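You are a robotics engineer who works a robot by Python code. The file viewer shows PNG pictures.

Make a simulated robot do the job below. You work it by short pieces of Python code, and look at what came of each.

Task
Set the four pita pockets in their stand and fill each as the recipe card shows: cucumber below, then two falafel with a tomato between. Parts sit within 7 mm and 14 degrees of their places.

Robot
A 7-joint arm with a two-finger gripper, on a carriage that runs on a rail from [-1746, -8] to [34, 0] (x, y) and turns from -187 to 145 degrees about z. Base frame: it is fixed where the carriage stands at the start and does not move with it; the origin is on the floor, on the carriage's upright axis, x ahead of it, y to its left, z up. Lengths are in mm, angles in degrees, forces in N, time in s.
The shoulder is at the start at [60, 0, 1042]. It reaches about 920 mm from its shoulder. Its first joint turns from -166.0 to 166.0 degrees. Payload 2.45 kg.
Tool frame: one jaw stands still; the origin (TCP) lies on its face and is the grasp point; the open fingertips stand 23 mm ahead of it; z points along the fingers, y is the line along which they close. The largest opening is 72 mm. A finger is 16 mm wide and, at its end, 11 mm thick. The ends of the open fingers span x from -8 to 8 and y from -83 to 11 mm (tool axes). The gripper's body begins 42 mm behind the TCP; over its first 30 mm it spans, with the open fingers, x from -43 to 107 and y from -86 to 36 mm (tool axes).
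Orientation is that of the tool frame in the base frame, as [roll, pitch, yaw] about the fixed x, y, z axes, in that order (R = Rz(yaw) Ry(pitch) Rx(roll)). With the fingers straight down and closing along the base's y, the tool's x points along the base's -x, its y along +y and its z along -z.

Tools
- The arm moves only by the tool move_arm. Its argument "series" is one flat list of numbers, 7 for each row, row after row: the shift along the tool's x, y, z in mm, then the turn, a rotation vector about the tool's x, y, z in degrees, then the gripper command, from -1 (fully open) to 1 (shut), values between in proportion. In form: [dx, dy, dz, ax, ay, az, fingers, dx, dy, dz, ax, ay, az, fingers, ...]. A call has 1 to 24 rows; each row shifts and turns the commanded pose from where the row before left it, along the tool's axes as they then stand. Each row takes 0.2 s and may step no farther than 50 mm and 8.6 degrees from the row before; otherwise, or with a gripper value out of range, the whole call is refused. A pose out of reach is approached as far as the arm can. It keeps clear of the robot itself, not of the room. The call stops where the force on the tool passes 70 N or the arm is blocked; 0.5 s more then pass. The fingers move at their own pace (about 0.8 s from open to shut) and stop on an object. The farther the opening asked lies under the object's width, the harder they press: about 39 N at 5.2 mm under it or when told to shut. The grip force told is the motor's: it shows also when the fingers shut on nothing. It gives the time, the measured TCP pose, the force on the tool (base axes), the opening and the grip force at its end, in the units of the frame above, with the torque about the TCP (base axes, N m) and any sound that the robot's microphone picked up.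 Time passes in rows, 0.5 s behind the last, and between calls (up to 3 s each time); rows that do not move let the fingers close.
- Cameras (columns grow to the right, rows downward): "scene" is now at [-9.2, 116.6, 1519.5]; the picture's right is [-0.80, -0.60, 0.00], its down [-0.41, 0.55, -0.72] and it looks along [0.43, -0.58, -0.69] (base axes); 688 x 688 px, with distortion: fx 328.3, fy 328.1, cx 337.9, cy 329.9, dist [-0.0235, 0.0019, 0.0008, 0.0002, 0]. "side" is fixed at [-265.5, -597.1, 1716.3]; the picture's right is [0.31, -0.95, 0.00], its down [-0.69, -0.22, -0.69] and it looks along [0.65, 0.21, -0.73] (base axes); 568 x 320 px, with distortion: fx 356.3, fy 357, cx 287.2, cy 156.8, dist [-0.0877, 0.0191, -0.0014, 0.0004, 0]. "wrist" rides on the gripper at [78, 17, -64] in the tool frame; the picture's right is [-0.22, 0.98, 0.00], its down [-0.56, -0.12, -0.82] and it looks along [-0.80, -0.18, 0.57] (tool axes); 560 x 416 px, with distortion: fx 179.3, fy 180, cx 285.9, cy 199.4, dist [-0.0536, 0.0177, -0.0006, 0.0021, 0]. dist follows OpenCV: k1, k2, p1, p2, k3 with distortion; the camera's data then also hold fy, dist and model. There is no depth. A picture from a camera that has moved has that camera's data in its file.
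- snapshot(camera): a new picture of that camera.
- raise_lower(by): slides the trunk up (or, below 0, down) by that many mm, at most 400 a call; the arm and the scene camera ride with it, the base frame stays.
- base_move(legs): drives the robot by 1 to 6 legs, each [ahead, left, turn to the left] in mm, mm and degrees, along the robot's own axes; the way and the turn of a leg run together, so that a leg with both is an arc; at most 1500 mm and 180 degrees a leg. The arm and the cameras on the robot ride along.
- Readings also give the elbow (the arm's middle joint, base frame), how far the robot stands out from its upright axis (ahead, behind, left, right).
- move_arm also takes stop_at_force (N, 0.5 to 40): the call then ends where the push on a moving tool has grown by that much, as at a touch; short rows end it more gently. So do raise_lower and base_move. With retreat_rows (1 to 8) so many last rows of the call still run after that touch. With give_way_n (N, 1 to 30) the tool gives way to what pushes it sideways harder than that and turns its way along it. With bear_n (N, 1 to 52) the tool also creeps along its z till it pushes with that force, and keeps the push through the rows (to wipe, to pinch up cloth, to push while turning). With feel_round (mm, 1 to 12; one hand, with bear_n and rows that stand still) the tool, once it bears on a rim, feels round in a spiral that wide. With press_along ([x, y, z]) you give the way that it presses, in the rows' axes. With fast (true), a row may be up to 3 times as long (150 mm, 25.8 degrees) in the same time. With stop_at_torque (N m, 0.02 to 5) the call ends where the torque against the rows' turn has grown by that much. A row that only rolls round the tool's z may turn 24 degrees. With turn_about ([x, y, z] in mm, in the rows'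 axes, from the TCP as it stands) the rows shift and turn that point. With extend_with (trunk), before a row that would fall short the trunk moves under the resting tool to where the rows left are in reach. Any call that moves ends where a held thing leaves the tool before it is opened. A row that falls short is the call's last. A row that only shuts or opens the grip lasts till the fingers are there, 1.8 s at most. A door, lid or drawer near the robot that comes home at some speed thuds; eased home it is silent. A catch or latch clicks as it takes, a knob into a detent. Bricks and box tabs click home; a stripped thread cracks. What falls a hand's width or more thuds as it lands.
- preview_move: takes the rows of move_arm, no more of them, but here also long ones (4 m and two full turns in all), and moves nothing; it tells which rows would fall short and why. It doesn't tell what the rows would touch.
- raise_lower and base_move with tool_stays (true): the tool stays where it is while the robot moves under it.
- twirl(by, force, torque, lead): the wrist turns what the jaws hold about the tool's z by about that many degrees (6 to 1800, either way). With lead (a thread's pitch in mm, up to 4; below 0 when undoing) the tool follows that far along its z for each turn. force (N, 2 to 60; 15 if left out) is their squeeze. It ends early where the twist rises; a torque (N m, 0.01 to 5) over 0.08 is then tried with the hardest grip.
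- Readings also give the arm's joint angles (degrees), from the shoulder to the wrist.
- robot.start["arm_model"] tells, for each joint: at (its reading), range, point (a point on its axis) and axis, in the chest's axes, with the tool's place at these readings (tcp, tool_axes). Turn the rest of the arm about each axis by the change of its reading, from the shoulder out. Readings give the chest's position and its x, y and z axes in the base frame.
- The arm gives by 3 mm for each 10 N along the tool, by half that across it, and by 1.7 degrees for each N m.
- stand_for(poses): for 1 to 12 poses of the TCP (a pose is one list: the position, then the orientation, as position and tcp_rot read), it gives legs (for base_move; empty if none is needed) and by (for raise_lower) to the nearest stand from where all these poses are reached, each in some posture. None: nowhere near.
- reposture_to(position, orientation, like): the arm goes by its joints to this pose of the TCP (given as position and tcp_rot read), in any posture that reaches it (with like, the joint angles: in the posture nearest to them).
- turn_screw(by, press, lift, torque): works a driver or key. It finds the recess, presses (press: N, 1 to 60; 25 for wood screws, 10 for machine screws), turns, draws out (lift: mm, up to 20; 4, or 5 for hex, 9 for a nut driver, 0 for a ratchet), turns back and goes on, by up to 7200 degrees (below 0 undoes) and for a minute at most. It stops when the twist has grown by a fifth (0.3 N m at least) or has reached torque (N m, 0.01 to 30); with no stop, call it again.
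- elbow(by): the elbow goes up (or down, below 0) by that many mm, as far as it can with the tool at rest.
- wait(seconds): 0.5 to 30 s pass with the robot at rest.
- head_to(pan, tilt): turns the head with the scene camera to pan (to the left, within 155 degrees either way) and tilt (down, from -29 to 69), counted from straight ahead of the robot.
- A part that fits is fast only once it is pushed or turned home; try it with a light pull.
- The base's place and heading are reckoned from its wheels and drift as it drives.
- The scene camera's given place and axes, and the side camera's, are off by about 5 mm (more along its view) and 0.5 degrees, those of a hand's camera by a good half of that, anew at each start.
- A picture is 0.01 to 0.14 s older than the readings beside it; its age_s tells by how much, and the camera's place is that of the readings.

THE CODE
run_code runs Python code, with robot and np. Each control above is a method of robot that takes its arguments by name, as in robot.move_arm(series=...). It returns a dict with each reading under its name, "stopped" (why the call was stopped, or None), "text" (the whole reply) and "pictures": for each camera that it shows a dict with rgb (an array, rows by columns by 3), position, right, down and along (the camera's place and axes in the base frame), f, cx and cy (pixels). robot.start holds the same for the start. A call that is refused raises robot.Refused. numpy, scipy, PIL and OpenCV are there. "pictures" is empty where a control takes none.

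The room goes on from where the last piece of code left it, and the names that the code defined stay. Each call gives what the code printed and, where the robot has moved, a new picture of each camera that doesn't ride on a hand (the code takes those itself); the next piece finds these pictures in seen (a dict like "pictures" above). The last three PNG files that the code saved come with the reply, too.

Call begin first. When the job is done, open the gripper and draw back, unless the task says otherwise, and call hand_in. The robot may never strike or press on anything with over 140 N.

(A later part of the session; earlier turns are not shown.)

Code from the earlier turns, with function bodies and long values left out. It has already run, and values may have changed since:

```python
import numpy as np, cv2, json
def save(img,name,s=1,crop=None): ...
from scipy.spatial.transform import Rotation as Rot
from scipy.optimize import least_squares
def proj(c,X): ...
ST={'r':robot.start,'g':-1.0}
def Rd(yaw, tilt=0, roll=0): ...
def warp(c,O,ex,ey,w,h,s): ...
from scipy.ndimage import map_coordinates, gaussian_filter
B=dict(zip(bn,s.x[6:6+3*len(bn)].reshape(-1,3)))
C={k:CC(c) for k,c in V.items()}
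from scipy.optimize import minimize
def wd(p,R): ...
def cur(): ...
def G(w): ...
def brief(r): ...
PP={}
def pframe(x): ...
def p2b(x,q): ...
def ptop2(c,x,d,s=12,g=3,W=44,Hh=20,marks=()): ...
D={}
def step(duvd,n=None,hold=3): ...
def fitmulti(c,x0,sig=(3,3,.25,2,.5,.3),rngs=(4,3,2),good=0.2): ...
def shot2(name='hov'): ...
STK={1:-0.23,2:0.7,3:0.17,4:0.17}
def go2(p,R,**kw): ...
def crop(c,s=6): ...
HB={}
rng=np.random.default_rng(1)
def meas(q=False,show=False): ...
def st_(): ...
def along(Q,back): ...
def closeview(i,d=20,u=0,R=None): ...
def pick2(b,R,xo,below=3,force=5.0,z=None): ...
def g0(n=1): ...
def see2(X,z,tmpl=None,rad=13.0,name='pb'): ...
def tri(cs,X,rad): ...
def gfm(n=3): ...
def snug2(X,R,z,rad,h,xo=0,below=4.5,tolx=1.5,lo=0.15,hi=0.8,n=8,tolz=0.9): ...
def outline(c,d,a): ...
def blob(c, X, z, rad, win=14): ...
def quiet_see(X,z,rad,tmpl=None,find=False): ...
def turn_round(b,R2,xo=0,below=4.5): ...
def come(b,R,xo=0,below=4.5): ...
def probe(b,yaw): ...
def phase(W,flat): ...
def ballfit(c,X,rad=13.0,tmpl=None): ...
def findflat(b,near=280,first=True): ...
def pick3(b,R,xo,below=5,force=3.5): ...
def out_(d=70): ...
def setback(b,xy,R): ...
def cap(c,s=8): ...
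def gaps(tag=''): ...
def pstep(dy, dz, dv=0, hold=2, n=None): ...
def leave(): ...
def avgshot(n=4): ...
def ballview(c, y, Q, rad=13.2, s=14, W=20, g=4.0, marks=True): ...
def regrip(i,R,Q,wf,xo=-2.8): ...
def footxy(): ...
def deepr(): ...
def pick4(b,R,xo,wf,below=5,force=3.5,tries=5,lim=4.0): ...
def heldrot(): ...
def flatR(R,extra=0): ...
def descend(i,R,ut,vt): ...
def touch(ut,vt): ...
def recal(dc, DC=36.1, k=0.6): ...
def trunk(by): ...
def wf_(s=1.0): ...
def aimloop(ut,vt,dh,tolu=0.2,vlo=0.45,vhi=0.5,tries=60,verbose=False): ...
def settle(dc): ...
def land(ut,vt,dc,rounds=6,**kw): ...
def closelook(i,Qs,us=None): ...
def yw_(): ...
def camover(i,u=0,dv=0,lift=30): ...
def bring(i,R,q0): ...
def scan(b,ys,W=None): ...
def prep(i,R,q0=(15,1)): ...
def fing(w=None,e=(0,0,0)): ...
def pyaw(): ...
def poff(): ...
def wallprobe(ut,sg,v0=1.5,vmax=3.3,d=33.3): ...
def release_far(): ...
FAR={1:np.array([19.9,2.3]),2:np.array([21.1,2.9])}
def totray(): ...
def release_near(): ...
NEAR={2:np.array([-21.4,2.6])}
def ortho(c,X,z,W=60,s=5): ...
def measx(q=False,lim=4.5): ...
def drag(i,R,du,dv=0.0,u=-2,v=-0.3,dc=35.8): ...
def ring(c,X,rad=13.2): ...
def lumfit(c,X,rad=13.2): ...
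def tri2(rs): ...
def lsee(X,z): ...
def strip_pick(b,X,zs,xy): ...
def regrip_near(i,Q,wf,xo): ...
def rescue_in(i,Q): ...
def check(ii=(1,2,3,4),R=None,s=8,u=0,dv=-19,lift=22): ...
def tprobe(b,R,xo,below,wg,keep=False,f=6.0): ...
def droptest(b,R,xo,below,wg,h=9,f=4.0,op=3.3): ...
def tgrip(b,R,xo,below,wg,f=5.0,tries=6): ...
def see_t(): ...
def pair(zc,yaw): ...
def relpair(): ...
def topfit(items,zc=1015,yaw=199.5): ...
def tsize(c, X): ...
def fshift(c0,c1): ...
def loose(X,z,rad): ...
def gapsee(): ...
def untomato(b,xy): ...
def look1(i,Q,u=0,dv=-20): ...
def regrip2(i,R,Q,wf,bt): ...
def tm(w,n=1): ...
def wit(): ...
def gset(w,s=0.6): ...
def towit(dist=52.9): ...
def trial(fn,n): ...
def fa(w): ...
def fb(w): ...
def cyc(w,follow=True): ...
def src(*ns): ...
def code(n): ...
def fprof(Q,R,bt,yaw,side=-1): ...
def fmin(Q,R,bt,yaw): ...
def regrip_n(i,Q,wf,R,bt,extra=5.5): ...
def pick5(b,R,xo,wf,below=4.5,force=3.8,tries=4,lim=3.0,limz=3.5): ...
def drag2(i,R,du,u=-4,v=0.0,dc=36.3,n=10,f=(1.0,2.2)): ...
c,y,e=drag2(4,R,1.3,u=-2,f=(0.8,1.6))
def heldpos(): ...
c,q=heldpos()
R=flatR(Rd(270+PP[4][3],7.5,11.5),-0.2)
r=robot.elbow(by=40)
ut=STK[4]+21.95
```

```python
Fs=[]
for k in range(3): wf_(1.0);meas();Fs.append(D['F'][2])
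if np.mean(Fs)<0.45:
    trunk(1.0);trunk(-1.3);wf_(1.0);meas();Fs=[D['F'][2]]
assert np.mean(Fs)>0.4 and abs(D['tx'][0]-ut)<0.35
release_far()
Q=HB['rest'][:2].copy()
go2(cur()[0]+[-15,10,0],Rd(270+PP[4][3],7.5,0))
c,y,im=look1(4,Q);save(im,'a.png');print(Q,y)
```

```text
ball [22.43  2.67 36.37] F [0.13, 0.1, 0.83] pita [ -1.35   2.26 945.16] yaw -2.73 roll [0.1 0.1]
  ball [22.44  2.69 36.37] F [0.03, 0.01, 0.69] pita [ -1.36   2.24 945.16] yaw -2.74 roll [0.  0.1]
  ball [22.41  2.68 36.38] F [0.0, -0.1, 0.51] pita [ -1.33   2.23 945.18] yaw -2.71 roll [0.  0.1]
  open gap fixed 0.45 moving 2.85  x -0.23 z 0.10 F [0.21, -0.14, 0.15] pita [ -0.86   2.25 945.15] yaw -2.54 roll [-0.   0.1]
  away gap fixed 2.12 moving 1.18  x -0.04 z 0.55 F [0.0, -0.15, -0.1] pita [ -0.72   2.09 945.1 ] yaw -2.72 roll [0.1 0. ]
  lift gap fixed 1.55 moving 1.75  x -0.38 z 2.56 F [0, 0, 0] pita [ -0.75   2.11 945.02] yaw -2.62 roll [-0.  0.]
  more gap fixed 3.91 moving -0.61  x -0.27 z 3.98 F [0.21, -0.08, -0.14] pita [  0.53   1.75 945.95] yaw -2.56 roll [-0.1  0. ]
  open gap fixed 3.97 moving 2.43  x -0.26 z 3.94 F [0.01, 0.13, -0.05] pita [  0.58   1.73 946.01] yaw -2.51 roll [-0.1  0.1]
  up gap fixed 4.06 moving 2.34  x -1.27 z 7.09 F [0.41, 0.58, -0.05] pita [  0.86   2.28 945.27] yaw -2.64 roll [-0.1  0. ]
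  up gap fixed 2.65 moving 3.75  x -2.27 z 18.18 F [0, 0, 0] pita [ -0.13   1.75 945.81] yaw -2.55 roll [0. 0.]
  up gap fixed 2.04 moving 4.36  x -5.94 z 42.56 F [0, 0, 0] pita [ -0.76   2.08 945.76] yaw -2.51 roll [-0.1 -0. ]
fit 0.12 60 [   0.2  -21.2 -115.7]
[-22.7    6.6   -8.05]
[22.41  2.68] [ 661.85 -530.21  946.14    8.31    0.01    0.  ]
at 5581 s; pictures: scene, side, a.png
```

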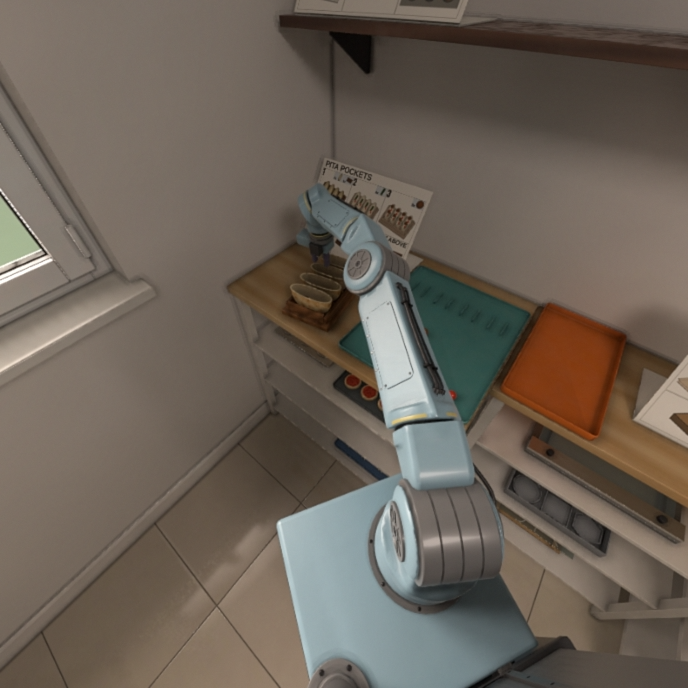

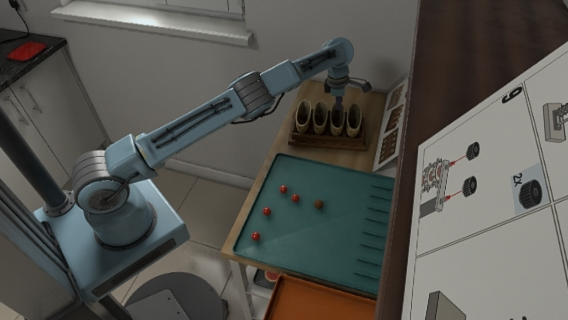

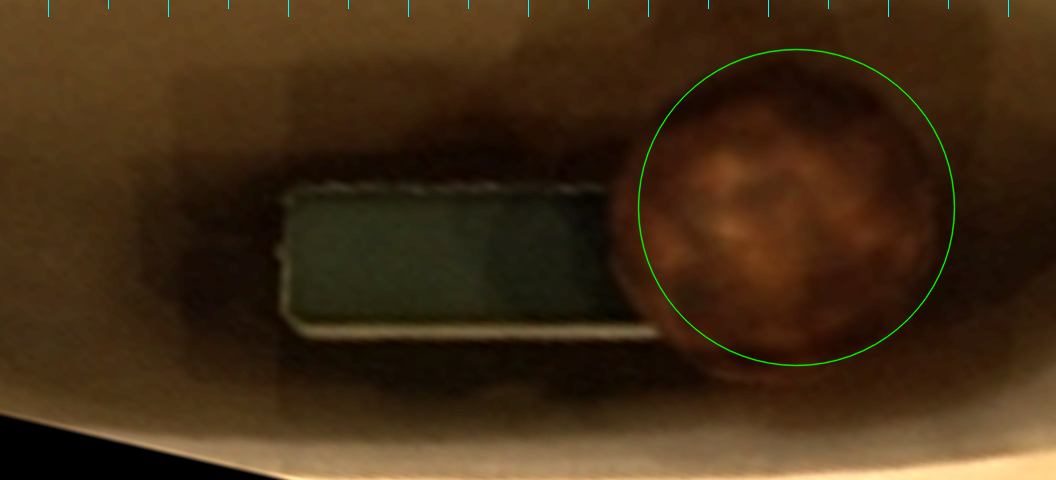

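```python
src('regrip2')
def texrot2(ca,Xa,Ra,cb,Xb,Rb,rad=13,starts=(0,-15,15,-30,30)):
    def hp(c,s):
        g=np.log(c['rgb'][...,:2].astype(float).sum(2)+10);return gaussian_filter(g,0.6*s)-gaussian_filter(g,2.5*s)
    La=np.linalg.norm(ca['position']-Xa);Lb=np.linalg.norm(cb['position']-Xb)
    A,Bm=hp(ca,Lb/La),hp(cb,1)
    na=Ra.T@(ca['position']-Xa)/La;nb=Rb.T@(cb['position']-Xb)/Lb
    g=rng.normal(size=(12000,3));g/=np.linalg.norm(g,axis=1)[:,None];N=g[(g@na>0.62)&(g@nb>0.62)]
    va=map_coordinates(A,proj(ca,Xa+rad*N@Ra.T).T[::-1],order=3);va=va/va.std()
    def f(w):
        Nb=N@Rb.T@Rot.from_rotvec(np.radians(w)).as_matrix().T;vb=map_coordinates(Bm,proj(cb,Xb+rad*Nb).T[::-1],order=3);return -np.corrcoef(va,vb)[0,1]
    out=[]
    for z in starts:
        for w0 in ([0,0,z],[8,0,z],[-8,0,z],[0,8,z],[0,-8,z]):
            s=minimize(f,np.array(w0,float),method='Nelder-Mead',options=dict(initial_simplex=np.array(w0,float)+np.vstack([np.zeros(3),4*np.eye(3)]),xatol=.1,fatol=1e-3));out.append((round(-s.fun,2),s.x.round(1).tolist()))
    out.sort(reverse=True);return out[0],[o for o in out if np.linalg.norm(np.array(o[1])-out[0][1])>5][:1],len(N)
pa,Ra=HB['c']['tcp']
print(texrot2(HB['c'],pa+Ra@HB['hq'],Ra,c,p2b(y,[20.4,1.6,36.2]),R))
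save(ptop2(c,y,36.2,marks=[(20.4,1.6,13.2)]),'a.png')
```

```text
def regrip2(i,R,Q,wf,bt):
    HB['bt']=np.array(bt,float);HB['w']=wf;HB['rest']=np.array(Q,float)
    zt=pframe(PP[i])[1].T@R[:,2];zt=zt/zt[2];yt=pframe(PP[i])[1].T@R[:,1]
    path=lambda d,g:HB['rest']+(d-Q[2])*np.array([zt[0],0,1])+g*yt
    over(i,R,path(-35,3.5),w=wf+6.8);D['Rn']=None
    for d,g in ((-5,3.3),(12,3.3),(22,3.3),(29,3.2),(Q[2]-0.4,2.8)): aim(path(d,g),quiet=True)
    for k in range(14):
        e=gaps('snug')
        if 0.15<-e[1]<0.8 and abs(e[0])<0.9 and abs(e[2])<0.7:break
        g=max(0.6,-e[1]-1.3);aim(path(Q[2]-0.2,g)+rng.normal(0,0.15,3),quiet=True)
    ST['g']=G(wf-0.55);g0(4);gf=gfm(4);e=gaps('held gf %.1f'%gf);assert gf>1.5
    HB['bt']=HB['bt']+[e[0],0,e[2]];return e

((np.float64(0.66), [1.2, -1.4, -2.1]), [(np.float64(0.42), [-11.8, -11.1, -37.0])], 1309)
at 5581 s; pictures: a.png
```

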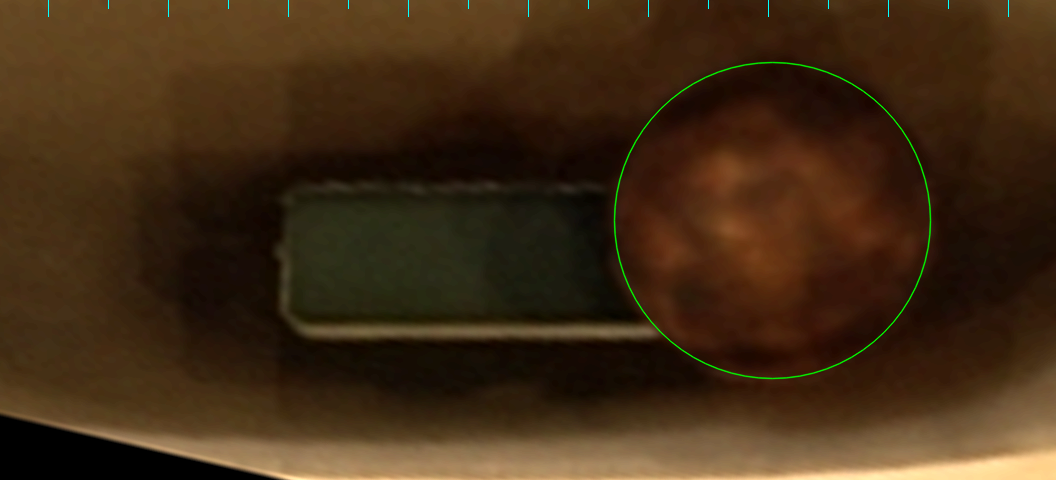

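```python
Rfar=R.copy();bt0=HB['bt'].copy();c_old=HB['c'];hq_old=HB['hq'].copy()
r=robot.elbow(by=25);ST['r']=r;print(r['joint angles']);ST['P']=max(ST['P'],1.0)
e=regrip2(4,Rfar,[20.3,1.6,36.3],25.3,bt0)
trunk(4);meas();trunk(6);meas();pstep(0,-22,hold=1);meas();leave();brief(ST['r'])
c,q=heldpos();save(np.hstack([crop(HB['c']),crop(c)]),'b.png');print(HB['bt'])
```

```text
[12.1, 71.6, 29.6, 32.5, -61.6, 90.0, -150.1]
  snug gap fixed 1.74 moving 5.06  x -0.08 z 1.49 F [0.19, -0.07, -0.04] pita [ -2.25  -0.61 942.39] yaw -2.70 roll [-0.2  0. ]
  snug gap fixed 0.12 moving 6.68  x -0.11 z 0.79 F [0.2, -0.02, -0.09] pita [ -2.1   -0.54 942.71] yaw -2.64 roll [-0.   0.1]
  snug gap fixed 0.57 moving 6.23  x 0.64 z 1.18 F [-0.24, 0.19, 0.16] pita [ -1.35  -1.15 942.54] yaw -2.85 roll [-0.  0.]
  snug gap fixed 0.95 moving 5.85  x -0.07 z 1.06 F [-0.27, 0.05, -0.09] pita [ -1.18  -0.56 942.28] yaw -2.65 roll [-0.  0.]
  snug gap fixed 0.88 moving 5.92  x -0.10 z 1.16 F [0.02, 0.07, 0.28] pita [ -0.97  -0.59 942.31] yaw -2.70 roll [-0.1 -0. ]
  snug gap fixed 0.87 moving 5.93  x -0.08 z 1.16 F [0.21, 0.07, 0.59] pita [ -1.22  -0.61 942.42] yaw -2.73 roll [-0.1 -0. ]
  snug gap fixed 0.61 moving 6.19  x 1.24 z 0.49 F [-0.28, 0.01, 0.05] pita [ -1.76  -1.77 942.82] yaw -2.84 roll [0. 0.]
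  snug gap fixed 0.81 moving 5.99  x 1.20 z 0.40 F [0.15, -0.24, 0.56] pita [ -1.59  -1.79 943.01] yaw -2.84 roll [-0.1  0. ]
  snug gap fixed 1.21 moving 5.59  x -0.05 z 0.29 F [-0.12, -0.11, 0.03] pita [ -1.33  -0.8  943.35] yaw -2.71 roll [-0.  0.]
  snug gap fixed 1.18 moving 5.62  x -0.14 z 0.36 F [0.09, 0.25, 0.29] pita [ -1.03  -0.68 942.89] yaw -2.69 roll [-0.   0.1]
  snug gap fixed 0.75 moving 6.05  x -0.05 z 0.71 F [-0.05, 0.05, 0.33] pita [ -1.1   -0.88 942.88] yaw -2.72 roll [-0.1  0. ]
  snug gap fixed 0.75 moving 6.05  x 0.07 z 0.61 F [-0.51, -0.03, -0.01] pita [ -1.21  -0.98 942.66] yaw -2.72 roll [-0.1  0.1]
  held gf 4.4 gap fixed 0.71 moving -1.26  x 0.03 z 0.68 F [-0.18, -0.22, 0.38] pita [ -1.23  -0.94 942.58] yaw -2.77 roll [-0.1  0. ]
  ball [19.55  1.54 32.71] F [0, 0, 0] pita [ -1.17  -0.93 942.8 ] yaw -2.70 roll [-0.1  0. ]
  ball [19.61  1.75 27.09] F [0, 0, 0] pita [ -1.23  -1.16 943.19] yaw -2.63 roll [-0.3  0. ]
  ball [14.89  2.27  5.84] F [0, 0, 0] pita [ -2.12  -1.62 943.04] yaw -2.74 roll [-0.1  0. ]
t 5609.3 pos [650.3, -531.9, 988.5] F [0.2, -0.4, -0.5] w 25.7 gf 4.9 J [23, 71, 37, 39, -52, 72, -150] 
   err [-0.02  2.2  -1.26] [ 0.19 -0.16  0.02]
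   err [ 0.11 -0.58  2.58] [ 0.02 -0.08  0.01]
held now [ -2.51 -13.28  20.67] was [ -2.51 -13.38  19.82] 41 0.14 gf 4.45 w 25.39
turn in grip (array([ 0.8, -1.7,  1. ]), 0.93) 4.8
[ -2.48 -13.39  20.51]
at 5615 s; pictures: scene, side, b.png
```

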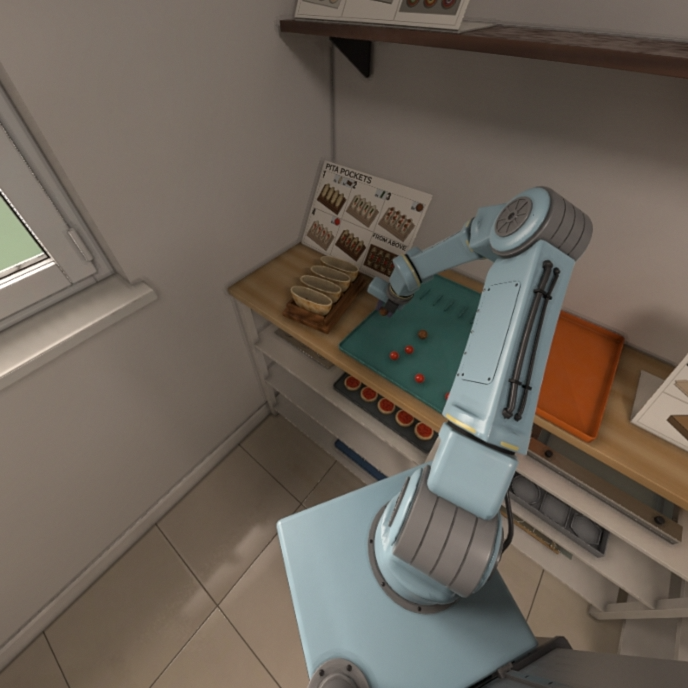

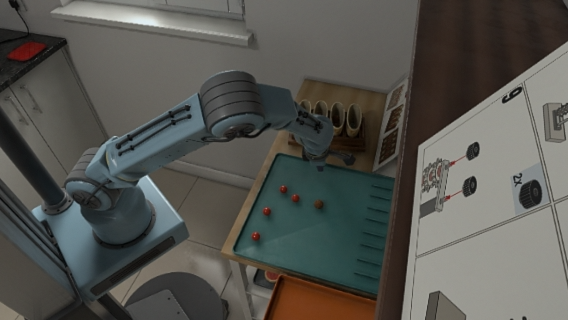

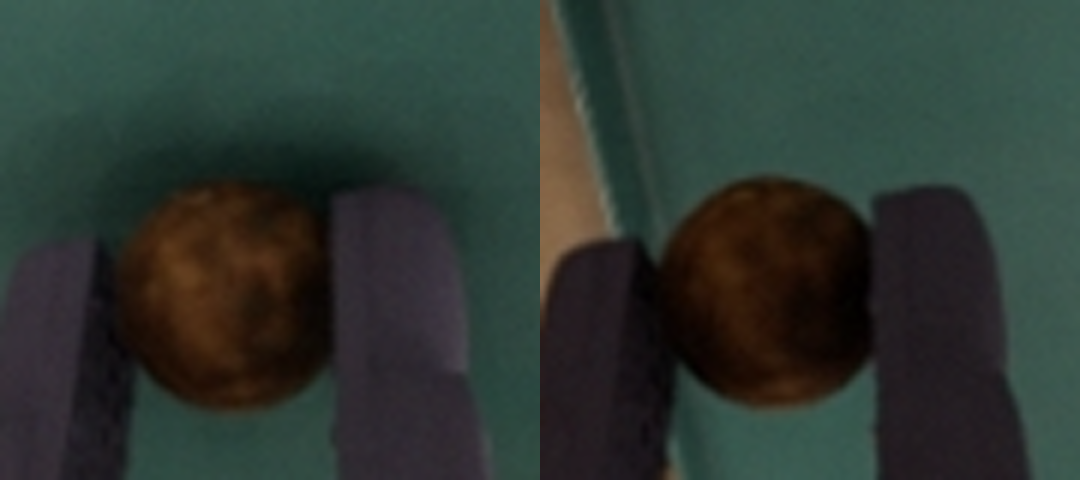

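```python
HB['hq']=np.array([-2.5,-13.3,20.6]);HB['c']=c;c['r']=c_old['r'];HB['w']=25.35
trunk(ST['r']['trunk travel left (down, up)'][1]-15)
R=Rd(270+PP[4][3],7.5,14.5)
c,y,e=prep(4,R);STK[4]=0.5*(STK[4]+e[2])
ut=STK[4]+21.9
descend(4,R,ut,1.5)
land(ut,2.3,36.1,tolu=.15,vlo=.35,vhi=.35)
print(fing(HB['w']+3.3),ST['r']['joint angles'],ST['r']['trunk travel left (down, up)'])
```

```text
turn in grip (array([-0.6, -0.2,  0.4]), 0.96) 4.8
fit 0.13 48 [   3.1  -19.4 -112.4]
stick [-24.8   21.7   -1.55] [-1.7 -0.3 45.8 13.8]
turn in grip (array([-0.5, -0.3,  0.3]), 0.96) 5.4
  aim [20.49  1.   27.  ] ball [19.59  1.44 28.33] F [0.33, 0.13, -0.09] pita [  1.08   0.47 946.27] yaw -2.54 roll [-0.1 -0. ]
  aim [20.9  1.5 31. ] ball [19.91  2.82 30.47] F [-0.22, 0.1, -0.38] pita [  1.32  -0.51 944.67] yaw -2.52 roll [0. 0.]
  jumped [22.08  3.13 34.97]
down after 10 [21.52  2.76 36.58] F [0.32, -0.02, 1.49] pita [  0.68  -0.03 944.52] yaw -2.87 roll [0.1 0.1]
{'fix': (6.7, [-1.0, -9.1, 45.1], 47.3), 'mov': (1.7, [47.9, 8.7, 34.6], 37.4)} [21.5, 76.8, 39.3, 36.4, -55.3, 68.4, -148.5] [-572.0, 18.0]
at 5647 s; pictures: scene, side
```

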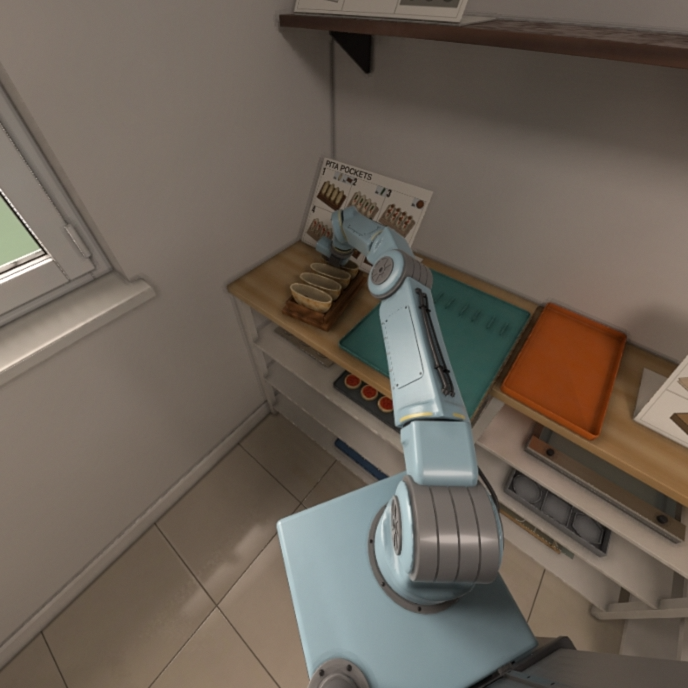

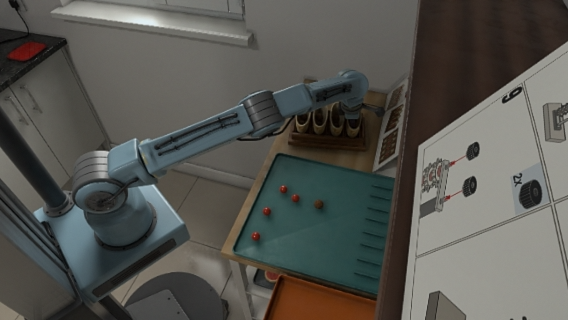

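```python
trunk(4);meas();step([-4,-1.5,-25],n=5,hold=1);meas();leave()
c,y,e=drag2(4,R,1.9,u=-2,f=(0.8,1.6))
save(ptop2(c,y,49,marks=[(0,0)]),'a.png');print(y)
```

```text
ball [21.38  2.92 32.9 ] F [0, 0, 0] pita [  0.82  -0.24 944.83] yaw -2.71 roll [-0.  0.]
  ball [17.85  0.65  7.74] F [0, 0, 0] pita [  0.39   0.41 944.68] yaw -2.52 roll [-0.2 -0. ]
   err [-2.01  1.07  0.66] [-0.17  0.12 -0.31]
turn in grip (array([-0.9, -0.5,  0.3]), 0.95) 5.0
  aim [-2.3  0.  33. ] ball [-2.37 -0.26 32.65] F [0.25, 0.26, -0.55] pita [ -1.08   2.5  944.29] yaw -2.95 roll [-0. -0.]
  ball [-2.49 -0.31 36.37] F [-0.25, 0.15, 1.39] pita [ -0.92   2.54 944.3 ] yaw -2.81 roll [-0.2 -0. ]
  ball [-1.66  0.22 36.25] F [-0.09, -0.19, 0.23] pita [ -0.98   2.31 944.06] yaw -2.87 roll [0. 0.]
  ball [-1.68  0.26 36.28] F [-0.07, -0.08, 0.09] pita [ -0.98   2.05 943.64] yaw -2.87 roll [0. 0.]
  ball [-1.24 -0.47 36.42] F [-0.25, 0.01, 1.92] pita [ -1.36   2.54 943.37] yaw -2.74 roll [0. 0.]
  ball [-1.22 -0.53 36.42] F [-0.13, -0.05, 2.45] pita [ -0.56   2.86 943.67] yaw -2.74 roll [-0.  0.]
  (guard) [-0.86 -0.33 36.42] F [-0.92, -0.86, 2.92] pita [ -0.12   2.92 943.97] yaw -2.77 roll [-0. -0.]
turn in grip (array([-0.7, -0.5,  0.2]), 0.96) 4.8
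fit 0.14 51 [  -2.7  -19.  -112.3]
stick [-23.7   22.8   -0.45] [-0.5 -0.3 46.2 13.8]
[ 662.11 -530.58  944.59    8.32    0.02   -0.  ]
at 5674 s; pictures: scene, side, a.png
```

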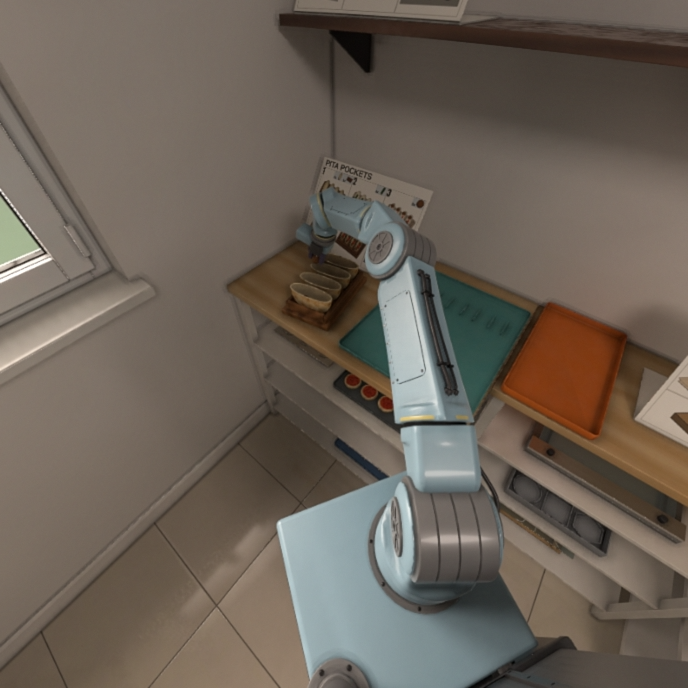

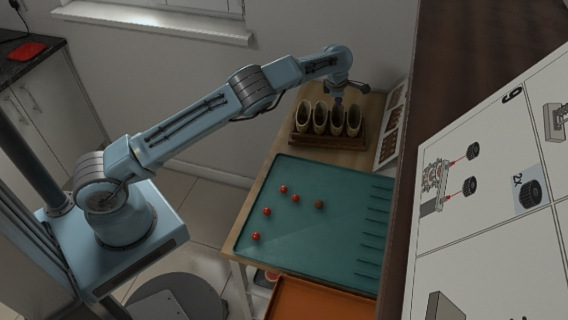

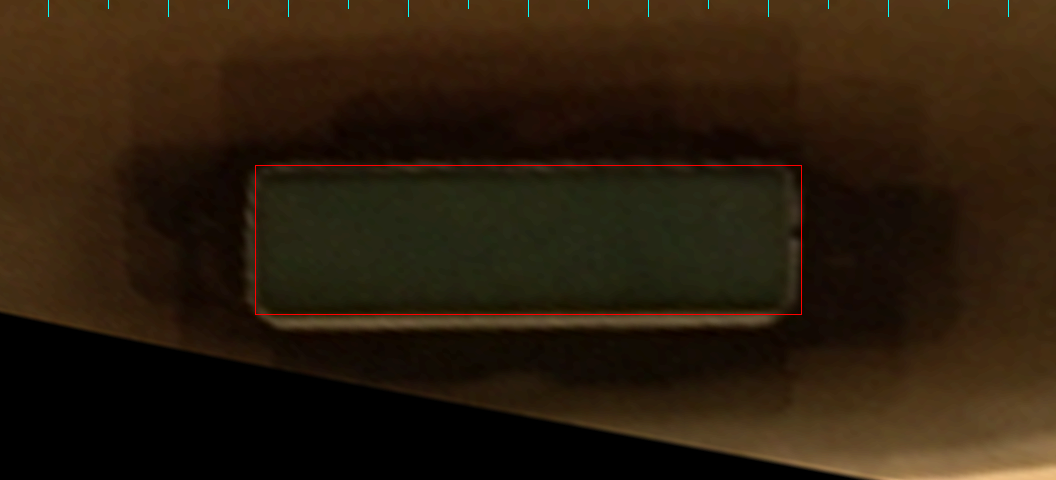

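```python
STK[4]=-0.45;ut=STK[4]+21.85
def release_far2():
    HB['rest']=D['tx'].copy();w=HB['w']+3.3
    t0=ST['r']['time'];ST['g']=G(w);g0(4);print('dt',round(ST['r']['time']-t0,2));gaps('open')
    pstep(1.3,-0.35);e=gaps('away')
    for k in range(4):
        if -e[1]<1.15: pstep(0.45,-0.12);e=gaps('away')
    trunk(5.0);gaps('lift');trunk(min(11,ST['r']['trunk travel left (down, up)'][1]-0.5));gaps('lift')
    step([-2,0,-12],n=3,hold=1);gaps('up');step([-3,0,-20],n=4,hold=1);gaps('up');leave()
descend(4,R,ut,1.7)
land(ut,2.65,36.3,tolu=.15,vlo=.3,vhi=.3)
print(fing(HB['w']+3.3),ST['r']['trunk travel left (down, up)'])
assert D['F'][2]<2.5 and ST['r']['trunk travel left (down, up)'][1]>15
release_far2()
Q=HB['rest'][:2].copy()
go2(cur()[0]+[-15,10,0],Rd(270+PP[4][3],7.5,0))
c,y,im=look1(4,Q);save(im,'a.png');print(Q,y)
```

```text
turn in grip (array([-0.4, -0.6,  0.1]), 0.96) 4.9
  aim [20.46  1.2  27.  ] ball [20.91  1.39 26.07] F [0.33, 0.06, -0.13] pita [ -1.34   0.3  945.23] yaw -2.51 roll [-0.2  0. ]
  aim [20.88  1.7  31.  ] ball [20.9   1.37 30.72] F [0.02, 0.25, -0.13] pita [ -0.98   0.8  945.7 ] yaw -2.56 roll [-0.1  0. ]
  jumped [22.    3.06 35.53]
down after 0 [21.42  2.73 36.6 ] F [0.34, 0.17, 1.15] pita [ -1.77   1.6  945.11] yaw -2.96 roll [0.  0.1]
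{'fix': (6.6, [-16.9, 13.4, 0.1], 47.3), 'mov': (1.8, [47.8, 8.6, 34.7], 37.4)} [-570.0, 20.0]
dt 1.0
  open gap fixed 0.02 moving 3.28  x -0.03 z -0.06 F [0.05, -0.04, 0.17] pita [ -1.76   1.6  945.17] yaw -2.86 roll [-0.1  0.1]
  away gap fixed 1.64 moving 1.66  x -0.11 z 0.02 F [0.25, -0.54, -0.05] pita [ -1.47   1.7  945.55] yaw -2.80 roll [-0.  0.]
  lift gap fixed 0.35 moving 2.95  x -0.55 z 4.48 F [0, 0, 0] pita [ -1.63   1.51 945.87] yaw -2.87 roll [-0.1  0. ]
  lift gap fixed -2.53 moving 5.83  x -2.04 z 15.74 F [0, 0, 0] pita [ -1.55   1.39 945.17] yaw -2.82 roll [-0.1 -0. ]
  up gap fixed -3.50 moving 6.80  x -4.03 z 27.59 F [0, 0, 0] pita [ -1.49   1.7  945.28] yaw -2.68 roll [0.  0.1]
  up gap fixed -5.50 moving 8.80  x -5.67 z 47.83 F [0, 0, 0] pita [ -1.39   0.49 945.15] yaw -2.67 roll [0. 0.]
fit 0.13 58 [  -0.4  -20.8 -116.3]
[-23.7    7.6   -8.05]
[21.42  2.73] [ 662.42 -530.98  945.46    8.24    0.02   -0.  ]
at 5723 s; pictures: scene, side, a.png
```

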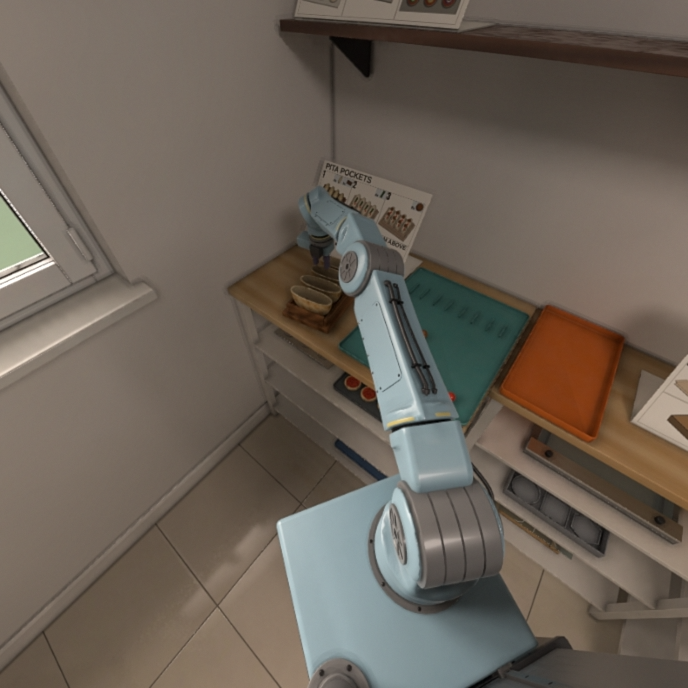

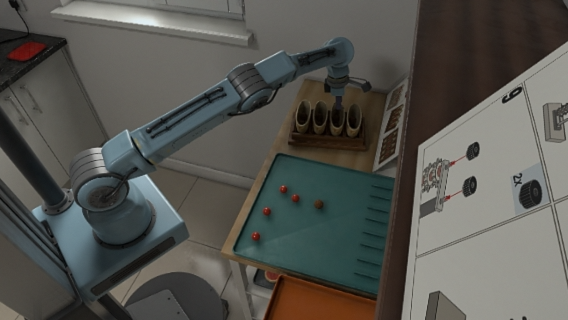

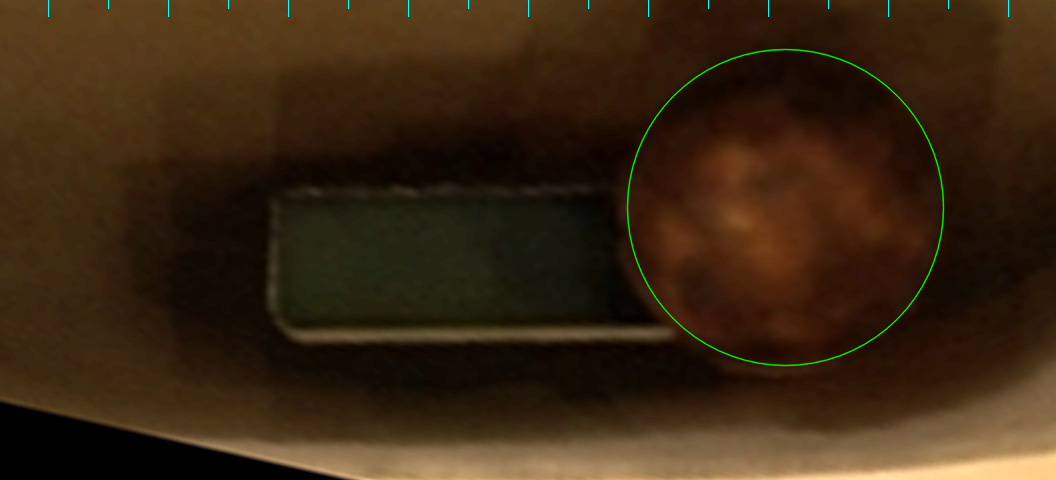

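```python
FAR[4]=np.array([20.9,2.1]);STK[4]=-0.5
totray();trunk(-20)
come('f6',Rd(268))
Wb=scan('f6',[268,248,258]);print(B['f6'])
```

```text
yaw 268 width 24.00 before [  0.4 -13.5  19.7] after [  0.5 -13.1  19.7]
  yaw 248 width 24.02 before [  0.1 -13.6  19.4] after [ -0.5 -13.3  19.4]
  yaw 258 width 23.49 before [ -0.  -13.2  20. ] after [  0.4 -12.3  20. ]
[ 329.1  -498.42  876.3 ]
at 5750 s; pictures: scene, side
```

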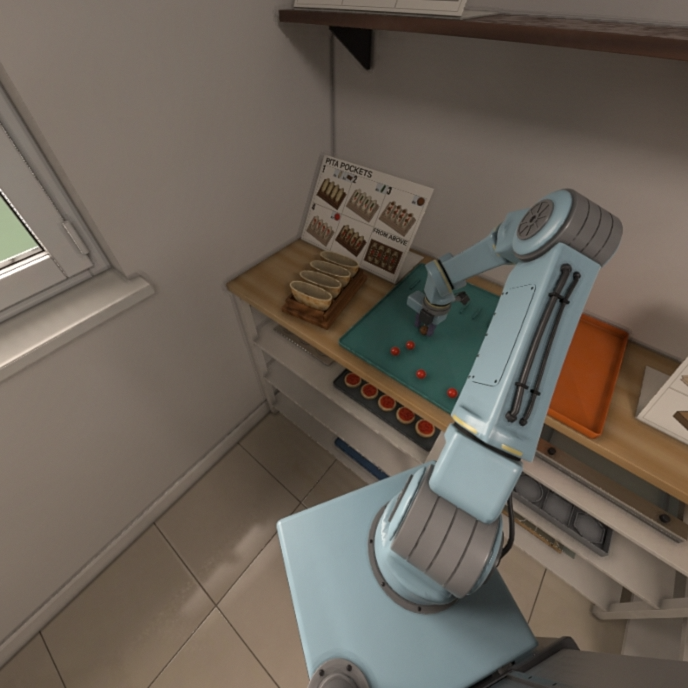

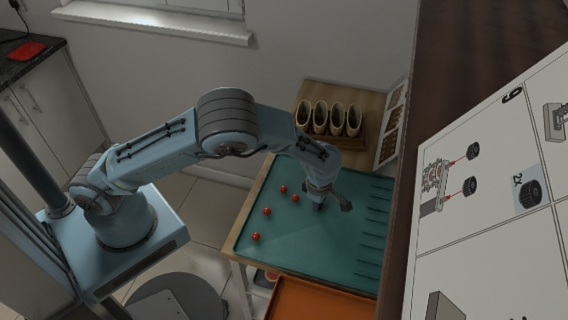

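```python
im=pick5('f6',Rd(280.5,6.5,-0.5),xo=-4.0,wf=24.9,below=2.0,lim=3.0);save(im,'b.png');print(HB['rot'],HB['rt'],HB['w'])
trunk(ST['r']['trunk travel left (down, up)'][1]-16)
HB['rot']=0.5*(HB['rot']+HB['rt'])
i=4;R=flatR(Rd(270+PP[i][3],6.5,-0.5))
print(wd(p2b(PP[i],[-22.1,2.4,36])-R@HB['bt'],R),wd(p2b(PP[i],[-22.1,2.4,-45])-R@HB['bt'],R),fmin([-22.2,2.6,36.3],R,HB['bt'],PP[4][3]),fmin([-23.4,2.6,36.3],R,HB['bt'],PP[4][3]))
```

```text
gf 4.6 width 25.00 before [ -4.12 -13.61  22.43] [-0.8 -0.1  1.4] held [ -4.17 -13.14  22.43] [-0.4 -0.5 -0.5] total [-0.4 -0.7  0.7] 0.81
bt [ -4.17 -13.24  22.43]
[-0.4 -0.5 -0.5] [-0.4 -0.7  0.7] 25.003999999999998
727.977054036937 735.0097269905854 [3.  4.  0.8 5.3] [2.3 3.6 0.3 4.8]
at 5759 s; pictures: scene, side, b.png
```

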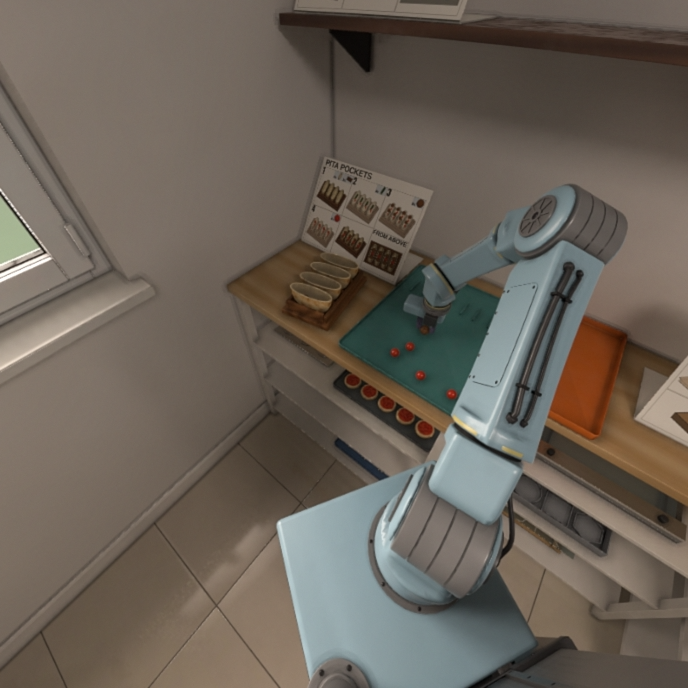

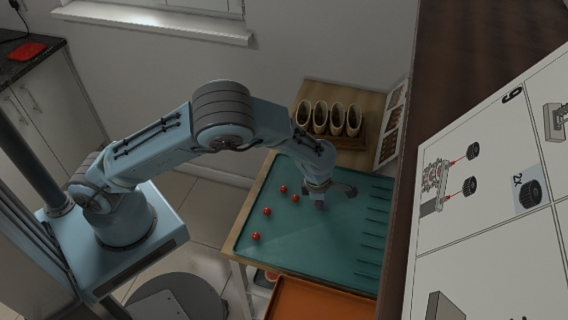

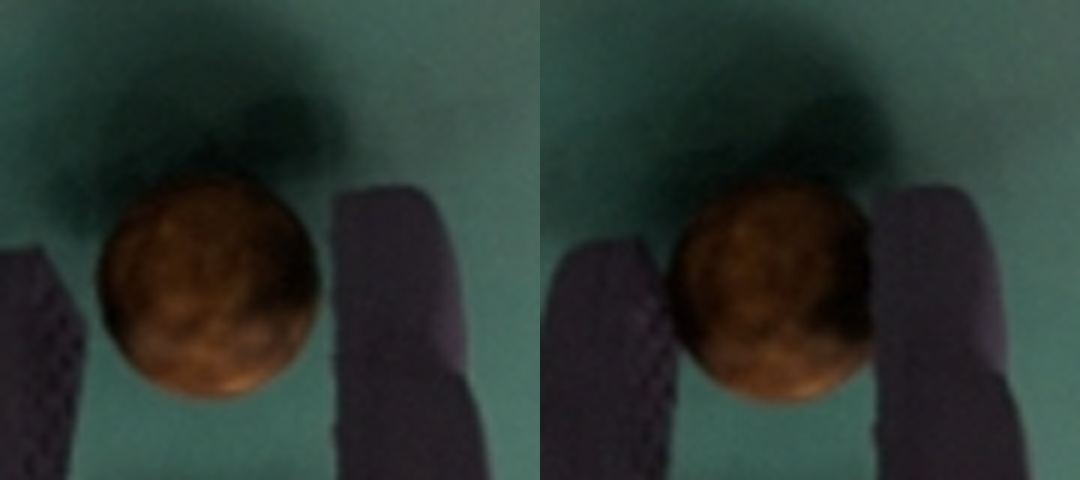

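```python
ut=STK[4]-21.65
descend(4,R,ut,1.7)
land(ut,2.4,36.2,tolu=.17,vlo=.35,vhi=.3)
print(fmin(D['tx'],C['hov']['tcp'][1],HB['bt'],D['x'][3]),ST['r']['trunk travel left (down, up)'],ST['r']['joint angles'])
```

```text
turn in grip (array([-0.4, -0. , -0.4]), 0.92) 4.3
  aim [-22.14   1.2   27.  ] ball [-22.33   2.    27.33] F [0.03, -0.15, -0.24] pita [ -0.82  -0.09 945.03] yaw -2.73 roll [-0.3 -0.1]
  aim [-22.15   1.7   31.  ] ball [-22.16   1.26  30.69] F [0.41, -0.22, -0.29] pita [ -0.93   1.05 944.44] yaw -2.62 roll [-0.  0.]
down after 21 [-22.29   2.76  36.02] F [0.17, -0.28, 0.6] pita [ -1.75   1.38 945.  ] yaw -3.49 roll [-0.1 -0. ]
[3.  4.1 0.8 5.2] [-571.0, 19.0] [17.5, 77.5, 30.6, 28.2, -61.1, 88.1, -156.2]
at 5790 s; pictures: scene, side
```

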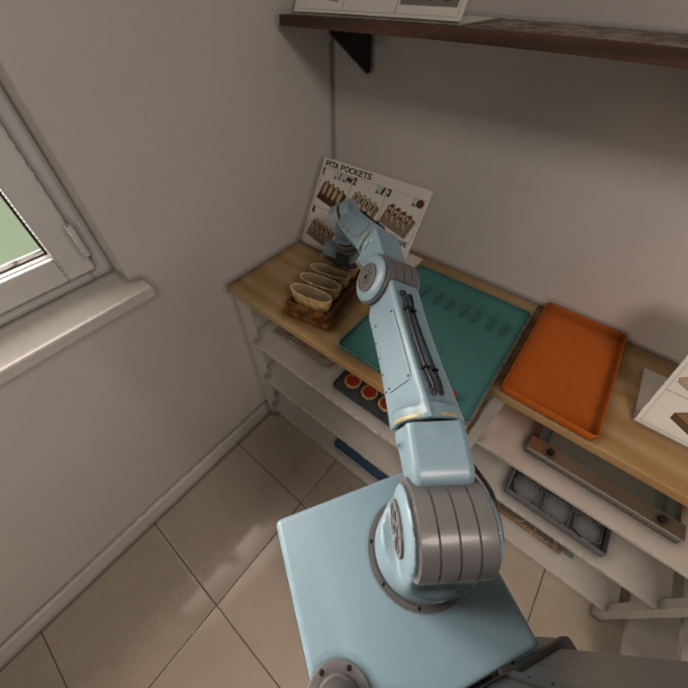

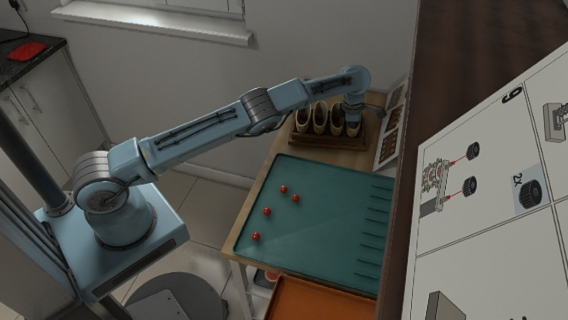

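```python
Fs=[]
for k in range(2): wf_(1.0);meas();Fs.append(D['F'][2])
if np.mean(Fs)<0.4:
    trunk(1.0);trunk(-1.3);wf_(1.0);meas();Fs=[D['F'][2]]
assert np.mean(Fs)>0.35 and abs(D['tx'][0]-ut)<0.3
def release_near2():
    HB['rest']=D['tx'].copy();w=HB['w']+3.3
    t0=ST['r']['time'];ST['g']=G(w);g0(4);print('dt',round(ST['r']['time']-t0,2));e=gaps('open')
    step([-0.8,-0.2,-0.1],n=2,hold=2);e=gaps('away')
    for k in range(4):
        if -e[1]<0.5: step([-0.4,-0.1,-0.1],n=1,hold=2);e=gaps('away')
    trunk(4.0);gaps('lift');trunk(min(12,ST['r']['trunk travel left (down, up)'][1]-0.5));e=gaps('lift')
    step([0.4,0,-12],n=3,hold=1);gaps('up');step([0,0,-20],n=4,hold=1);gaps('up');leave()
release_near2()
NEAR[4]=HB['rest'][:2].copy()
save(check(R=Rd(281,7.5,0),ii=(4,3,2,1)),'a.png');print(ST['r']['trunk travel left (down, up)'])
```

```text
ball [-22.28   2.76  36.01] F [0.09, -0.15, 0.49] pita [ -1.77   1.36 944.99] yaw -3.54 roll [-0.1 -0. ]
  ball [-22.28   2.76  36.  ] F [-0.05, 0.07, 0.15] pita [ -1.77   1.35 944.98] yaw -3.57 roll [-0.1  0. ]
  ball [-22.27   2.76  36.08] F [-0.11, -0.25, 0.82] pita [ -1.78   1.3  944.77] yaw -3.68 roll [-0.1 -0. ]
dt 0.9
  open gap fixed 0.01 moving 3.29  x 0.05 z -1.01 F [-0.02, 0.08, 0.17] pita [ -1.78   1.31 945.78] yaw -3.82 roll [-0. -0.]
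  away gap fixed 1.12 moving 2.18  x -0.79 z -0.92 F [0.13, 0.19, -0.33] pita [ -1.43   1.88 945.7 ] yaw -3.88 roll [-0.1 -0. ]
  lift gap fixed 1.11 moving 2.19  x -1.25 z 3.13 F [0, 0, 0] pita [ -1.44   1.85 945.62] yaw -3.91 roll [-0.2 -0.1]
  lift gap fixed 1.01 moving 2.29  x -2.49 z 14.11 F [0, 0, 0] pita [ -1.53   1.96 946.57] yaw -3.85 roll [-0. -0.]
  up gap fixed 0.87 moving 2.43  x -3.99 z 26.66 F [0, 0, 0] pita [ -1.18   2.15 945.95] yaw -3.73 roll [-0.1 -0. ]
  up gap fixed 1.38 moving 1.92  x -6.64 z 47.74 F [0, 0, 0] pita [ -0.67   2.38 944.69] yaw -3.80 roll [-0.1 -0. ]
fit 0.13 60 [   1.   -18.8 -116.5]
fit 0.12 58 [   0.6  -19.4 -117.8]
fit 0.13 58 [   0.9  -19.2 -118.9]
fit 0.11 59 [   1.2  -19.5 -117.2]
[-587.0, 3.0]
at 5812 s; pictures: scene, side, a.png
```

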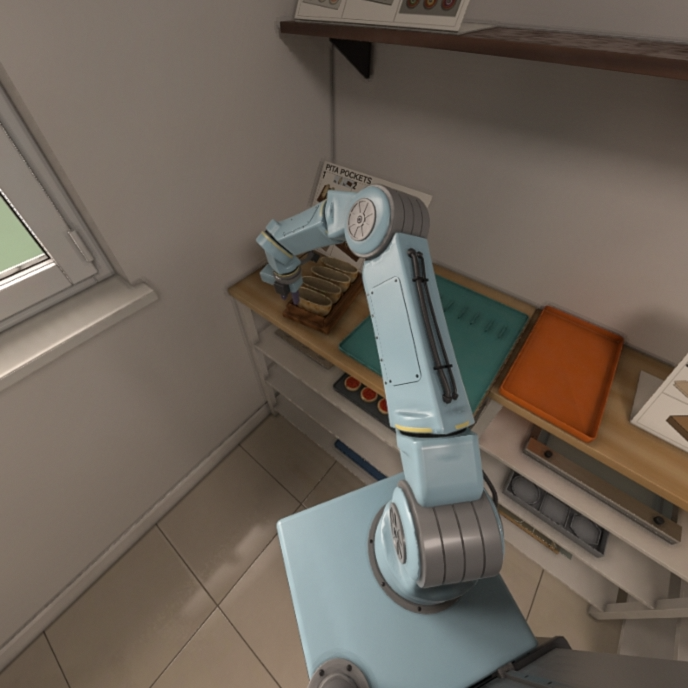

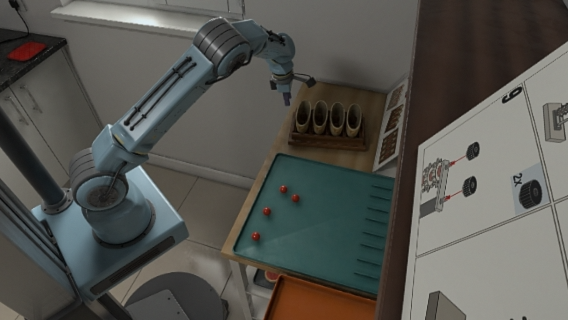

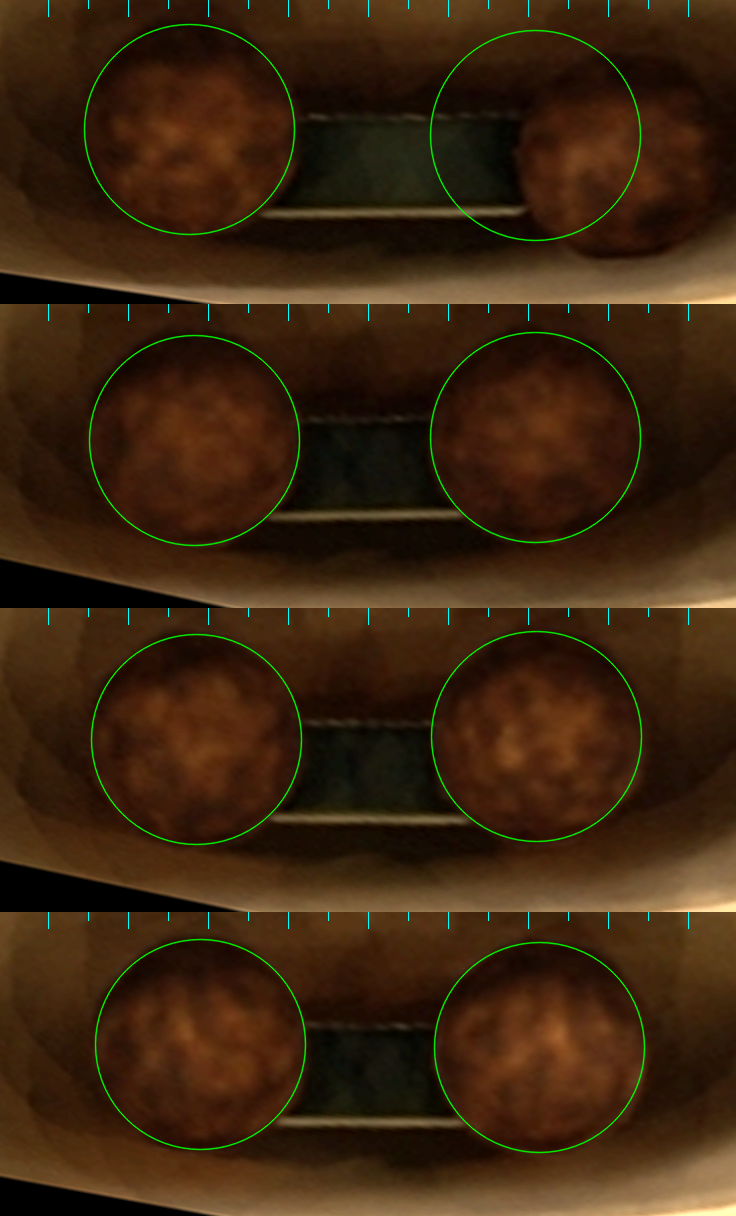

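```python
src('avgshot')
def chro(c,y,d=36.0,W=46,Hh=19,s=10):
    o,M=pframe(y);im=warp(c,p2b(y,[-W,Hh,d]),M[:,0],-M[:,1],2*W,2*Hh,s).astype(float)
    im=np.dstack([gaussian_filter(im[...,k],3) for k in range(3)]);return np.log((im[...,0]+3)/(im[...,1]+3)),np.log(im.sum(2)+6)
def circ(f,q,r,W=46,Hh=19,s=10,free=True):
    th=np.radians(np.arange(0,360,4));cs=np.c_[np.cos(th),np.sin(th)];rr=np.arange(-1.8,1.81,0.1);q=np.array(q,float)
    for it in range(3):
        P_=q+cs[:,None]*(r+rr)[None,:,None];g=map_coordinates(f,[(Hh-P_[...,1])*s,(P_[...,0]+W)*s],order=1);gr=-np.gradient(g,axis=1)/0.1
        k=gr.argmax(1);wt=np.clip(gr.max(1),0,0.12);ok=(k>1)&(k<len(rr)-2)&(gr.max(1)>0.03);pts=q+cs*(r+rr[k])[:,None]
        s_=least_squares(lambda x:((np.hypot(*(pts-x[:2]).T)-(x[2] if free else r))*np.sqrt(wt/0.12))[ok],[*q,r],loss='soft_l1',f_scale=0.25);q=s_.x[:2]
    return s_.x.round(2),pts[ok]
def shot_top(i,u=0,dv=-19,lift=22,n=8):
    c,y=camover(i,u=u,dv=dv,lift=lift);c=avgshot(n);y,e,m=fitmulti(c,y,sig=(4,4,2,2,.3,.3),rngs=(3,2));c['y']=y;return c
ims=[];TV={}
for i_ in (1,2,3):
    c=shot_top(i_);TV[i_]=c;f,l=chro(c,c['y'])
    v=cv2.applyColorMap(np.clip((f-0.2)/0.7*255,0,255).astype(np.uint8),cv2.COLORMAP_BONE)[...,::-1].copy()
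    for Q in (NEAR,FAR):
        x,pts=circ(f,Q[i_],13.2);print(i_,Q[i_],x,len(pts))
        for p_ in pts: cv2.circle(v,(int((p_[0]+46)*10),int((19-p_[1])*10)),1,(255,0,0),-1)
    ims.append(v)
save(np.vstack(ims),'a.png')
```

```text
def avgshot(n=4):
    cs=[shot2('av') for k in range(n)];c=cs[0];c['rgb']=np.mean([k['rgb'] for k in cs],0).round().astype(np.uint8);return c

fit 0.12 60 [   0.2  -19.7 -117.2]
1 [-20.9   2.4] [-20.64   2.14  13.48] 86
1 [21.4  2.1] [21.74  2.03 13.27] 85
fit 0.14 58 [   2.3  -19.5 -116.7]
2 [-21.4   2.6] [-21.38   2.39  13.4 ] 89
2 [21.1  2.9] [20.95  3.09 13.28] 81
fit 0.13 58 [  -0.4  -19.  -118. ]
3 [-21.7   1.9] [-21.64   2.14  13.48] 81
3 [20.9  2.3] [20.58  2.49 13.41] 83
at 5817 s; pictures: scene, side, a.png
```

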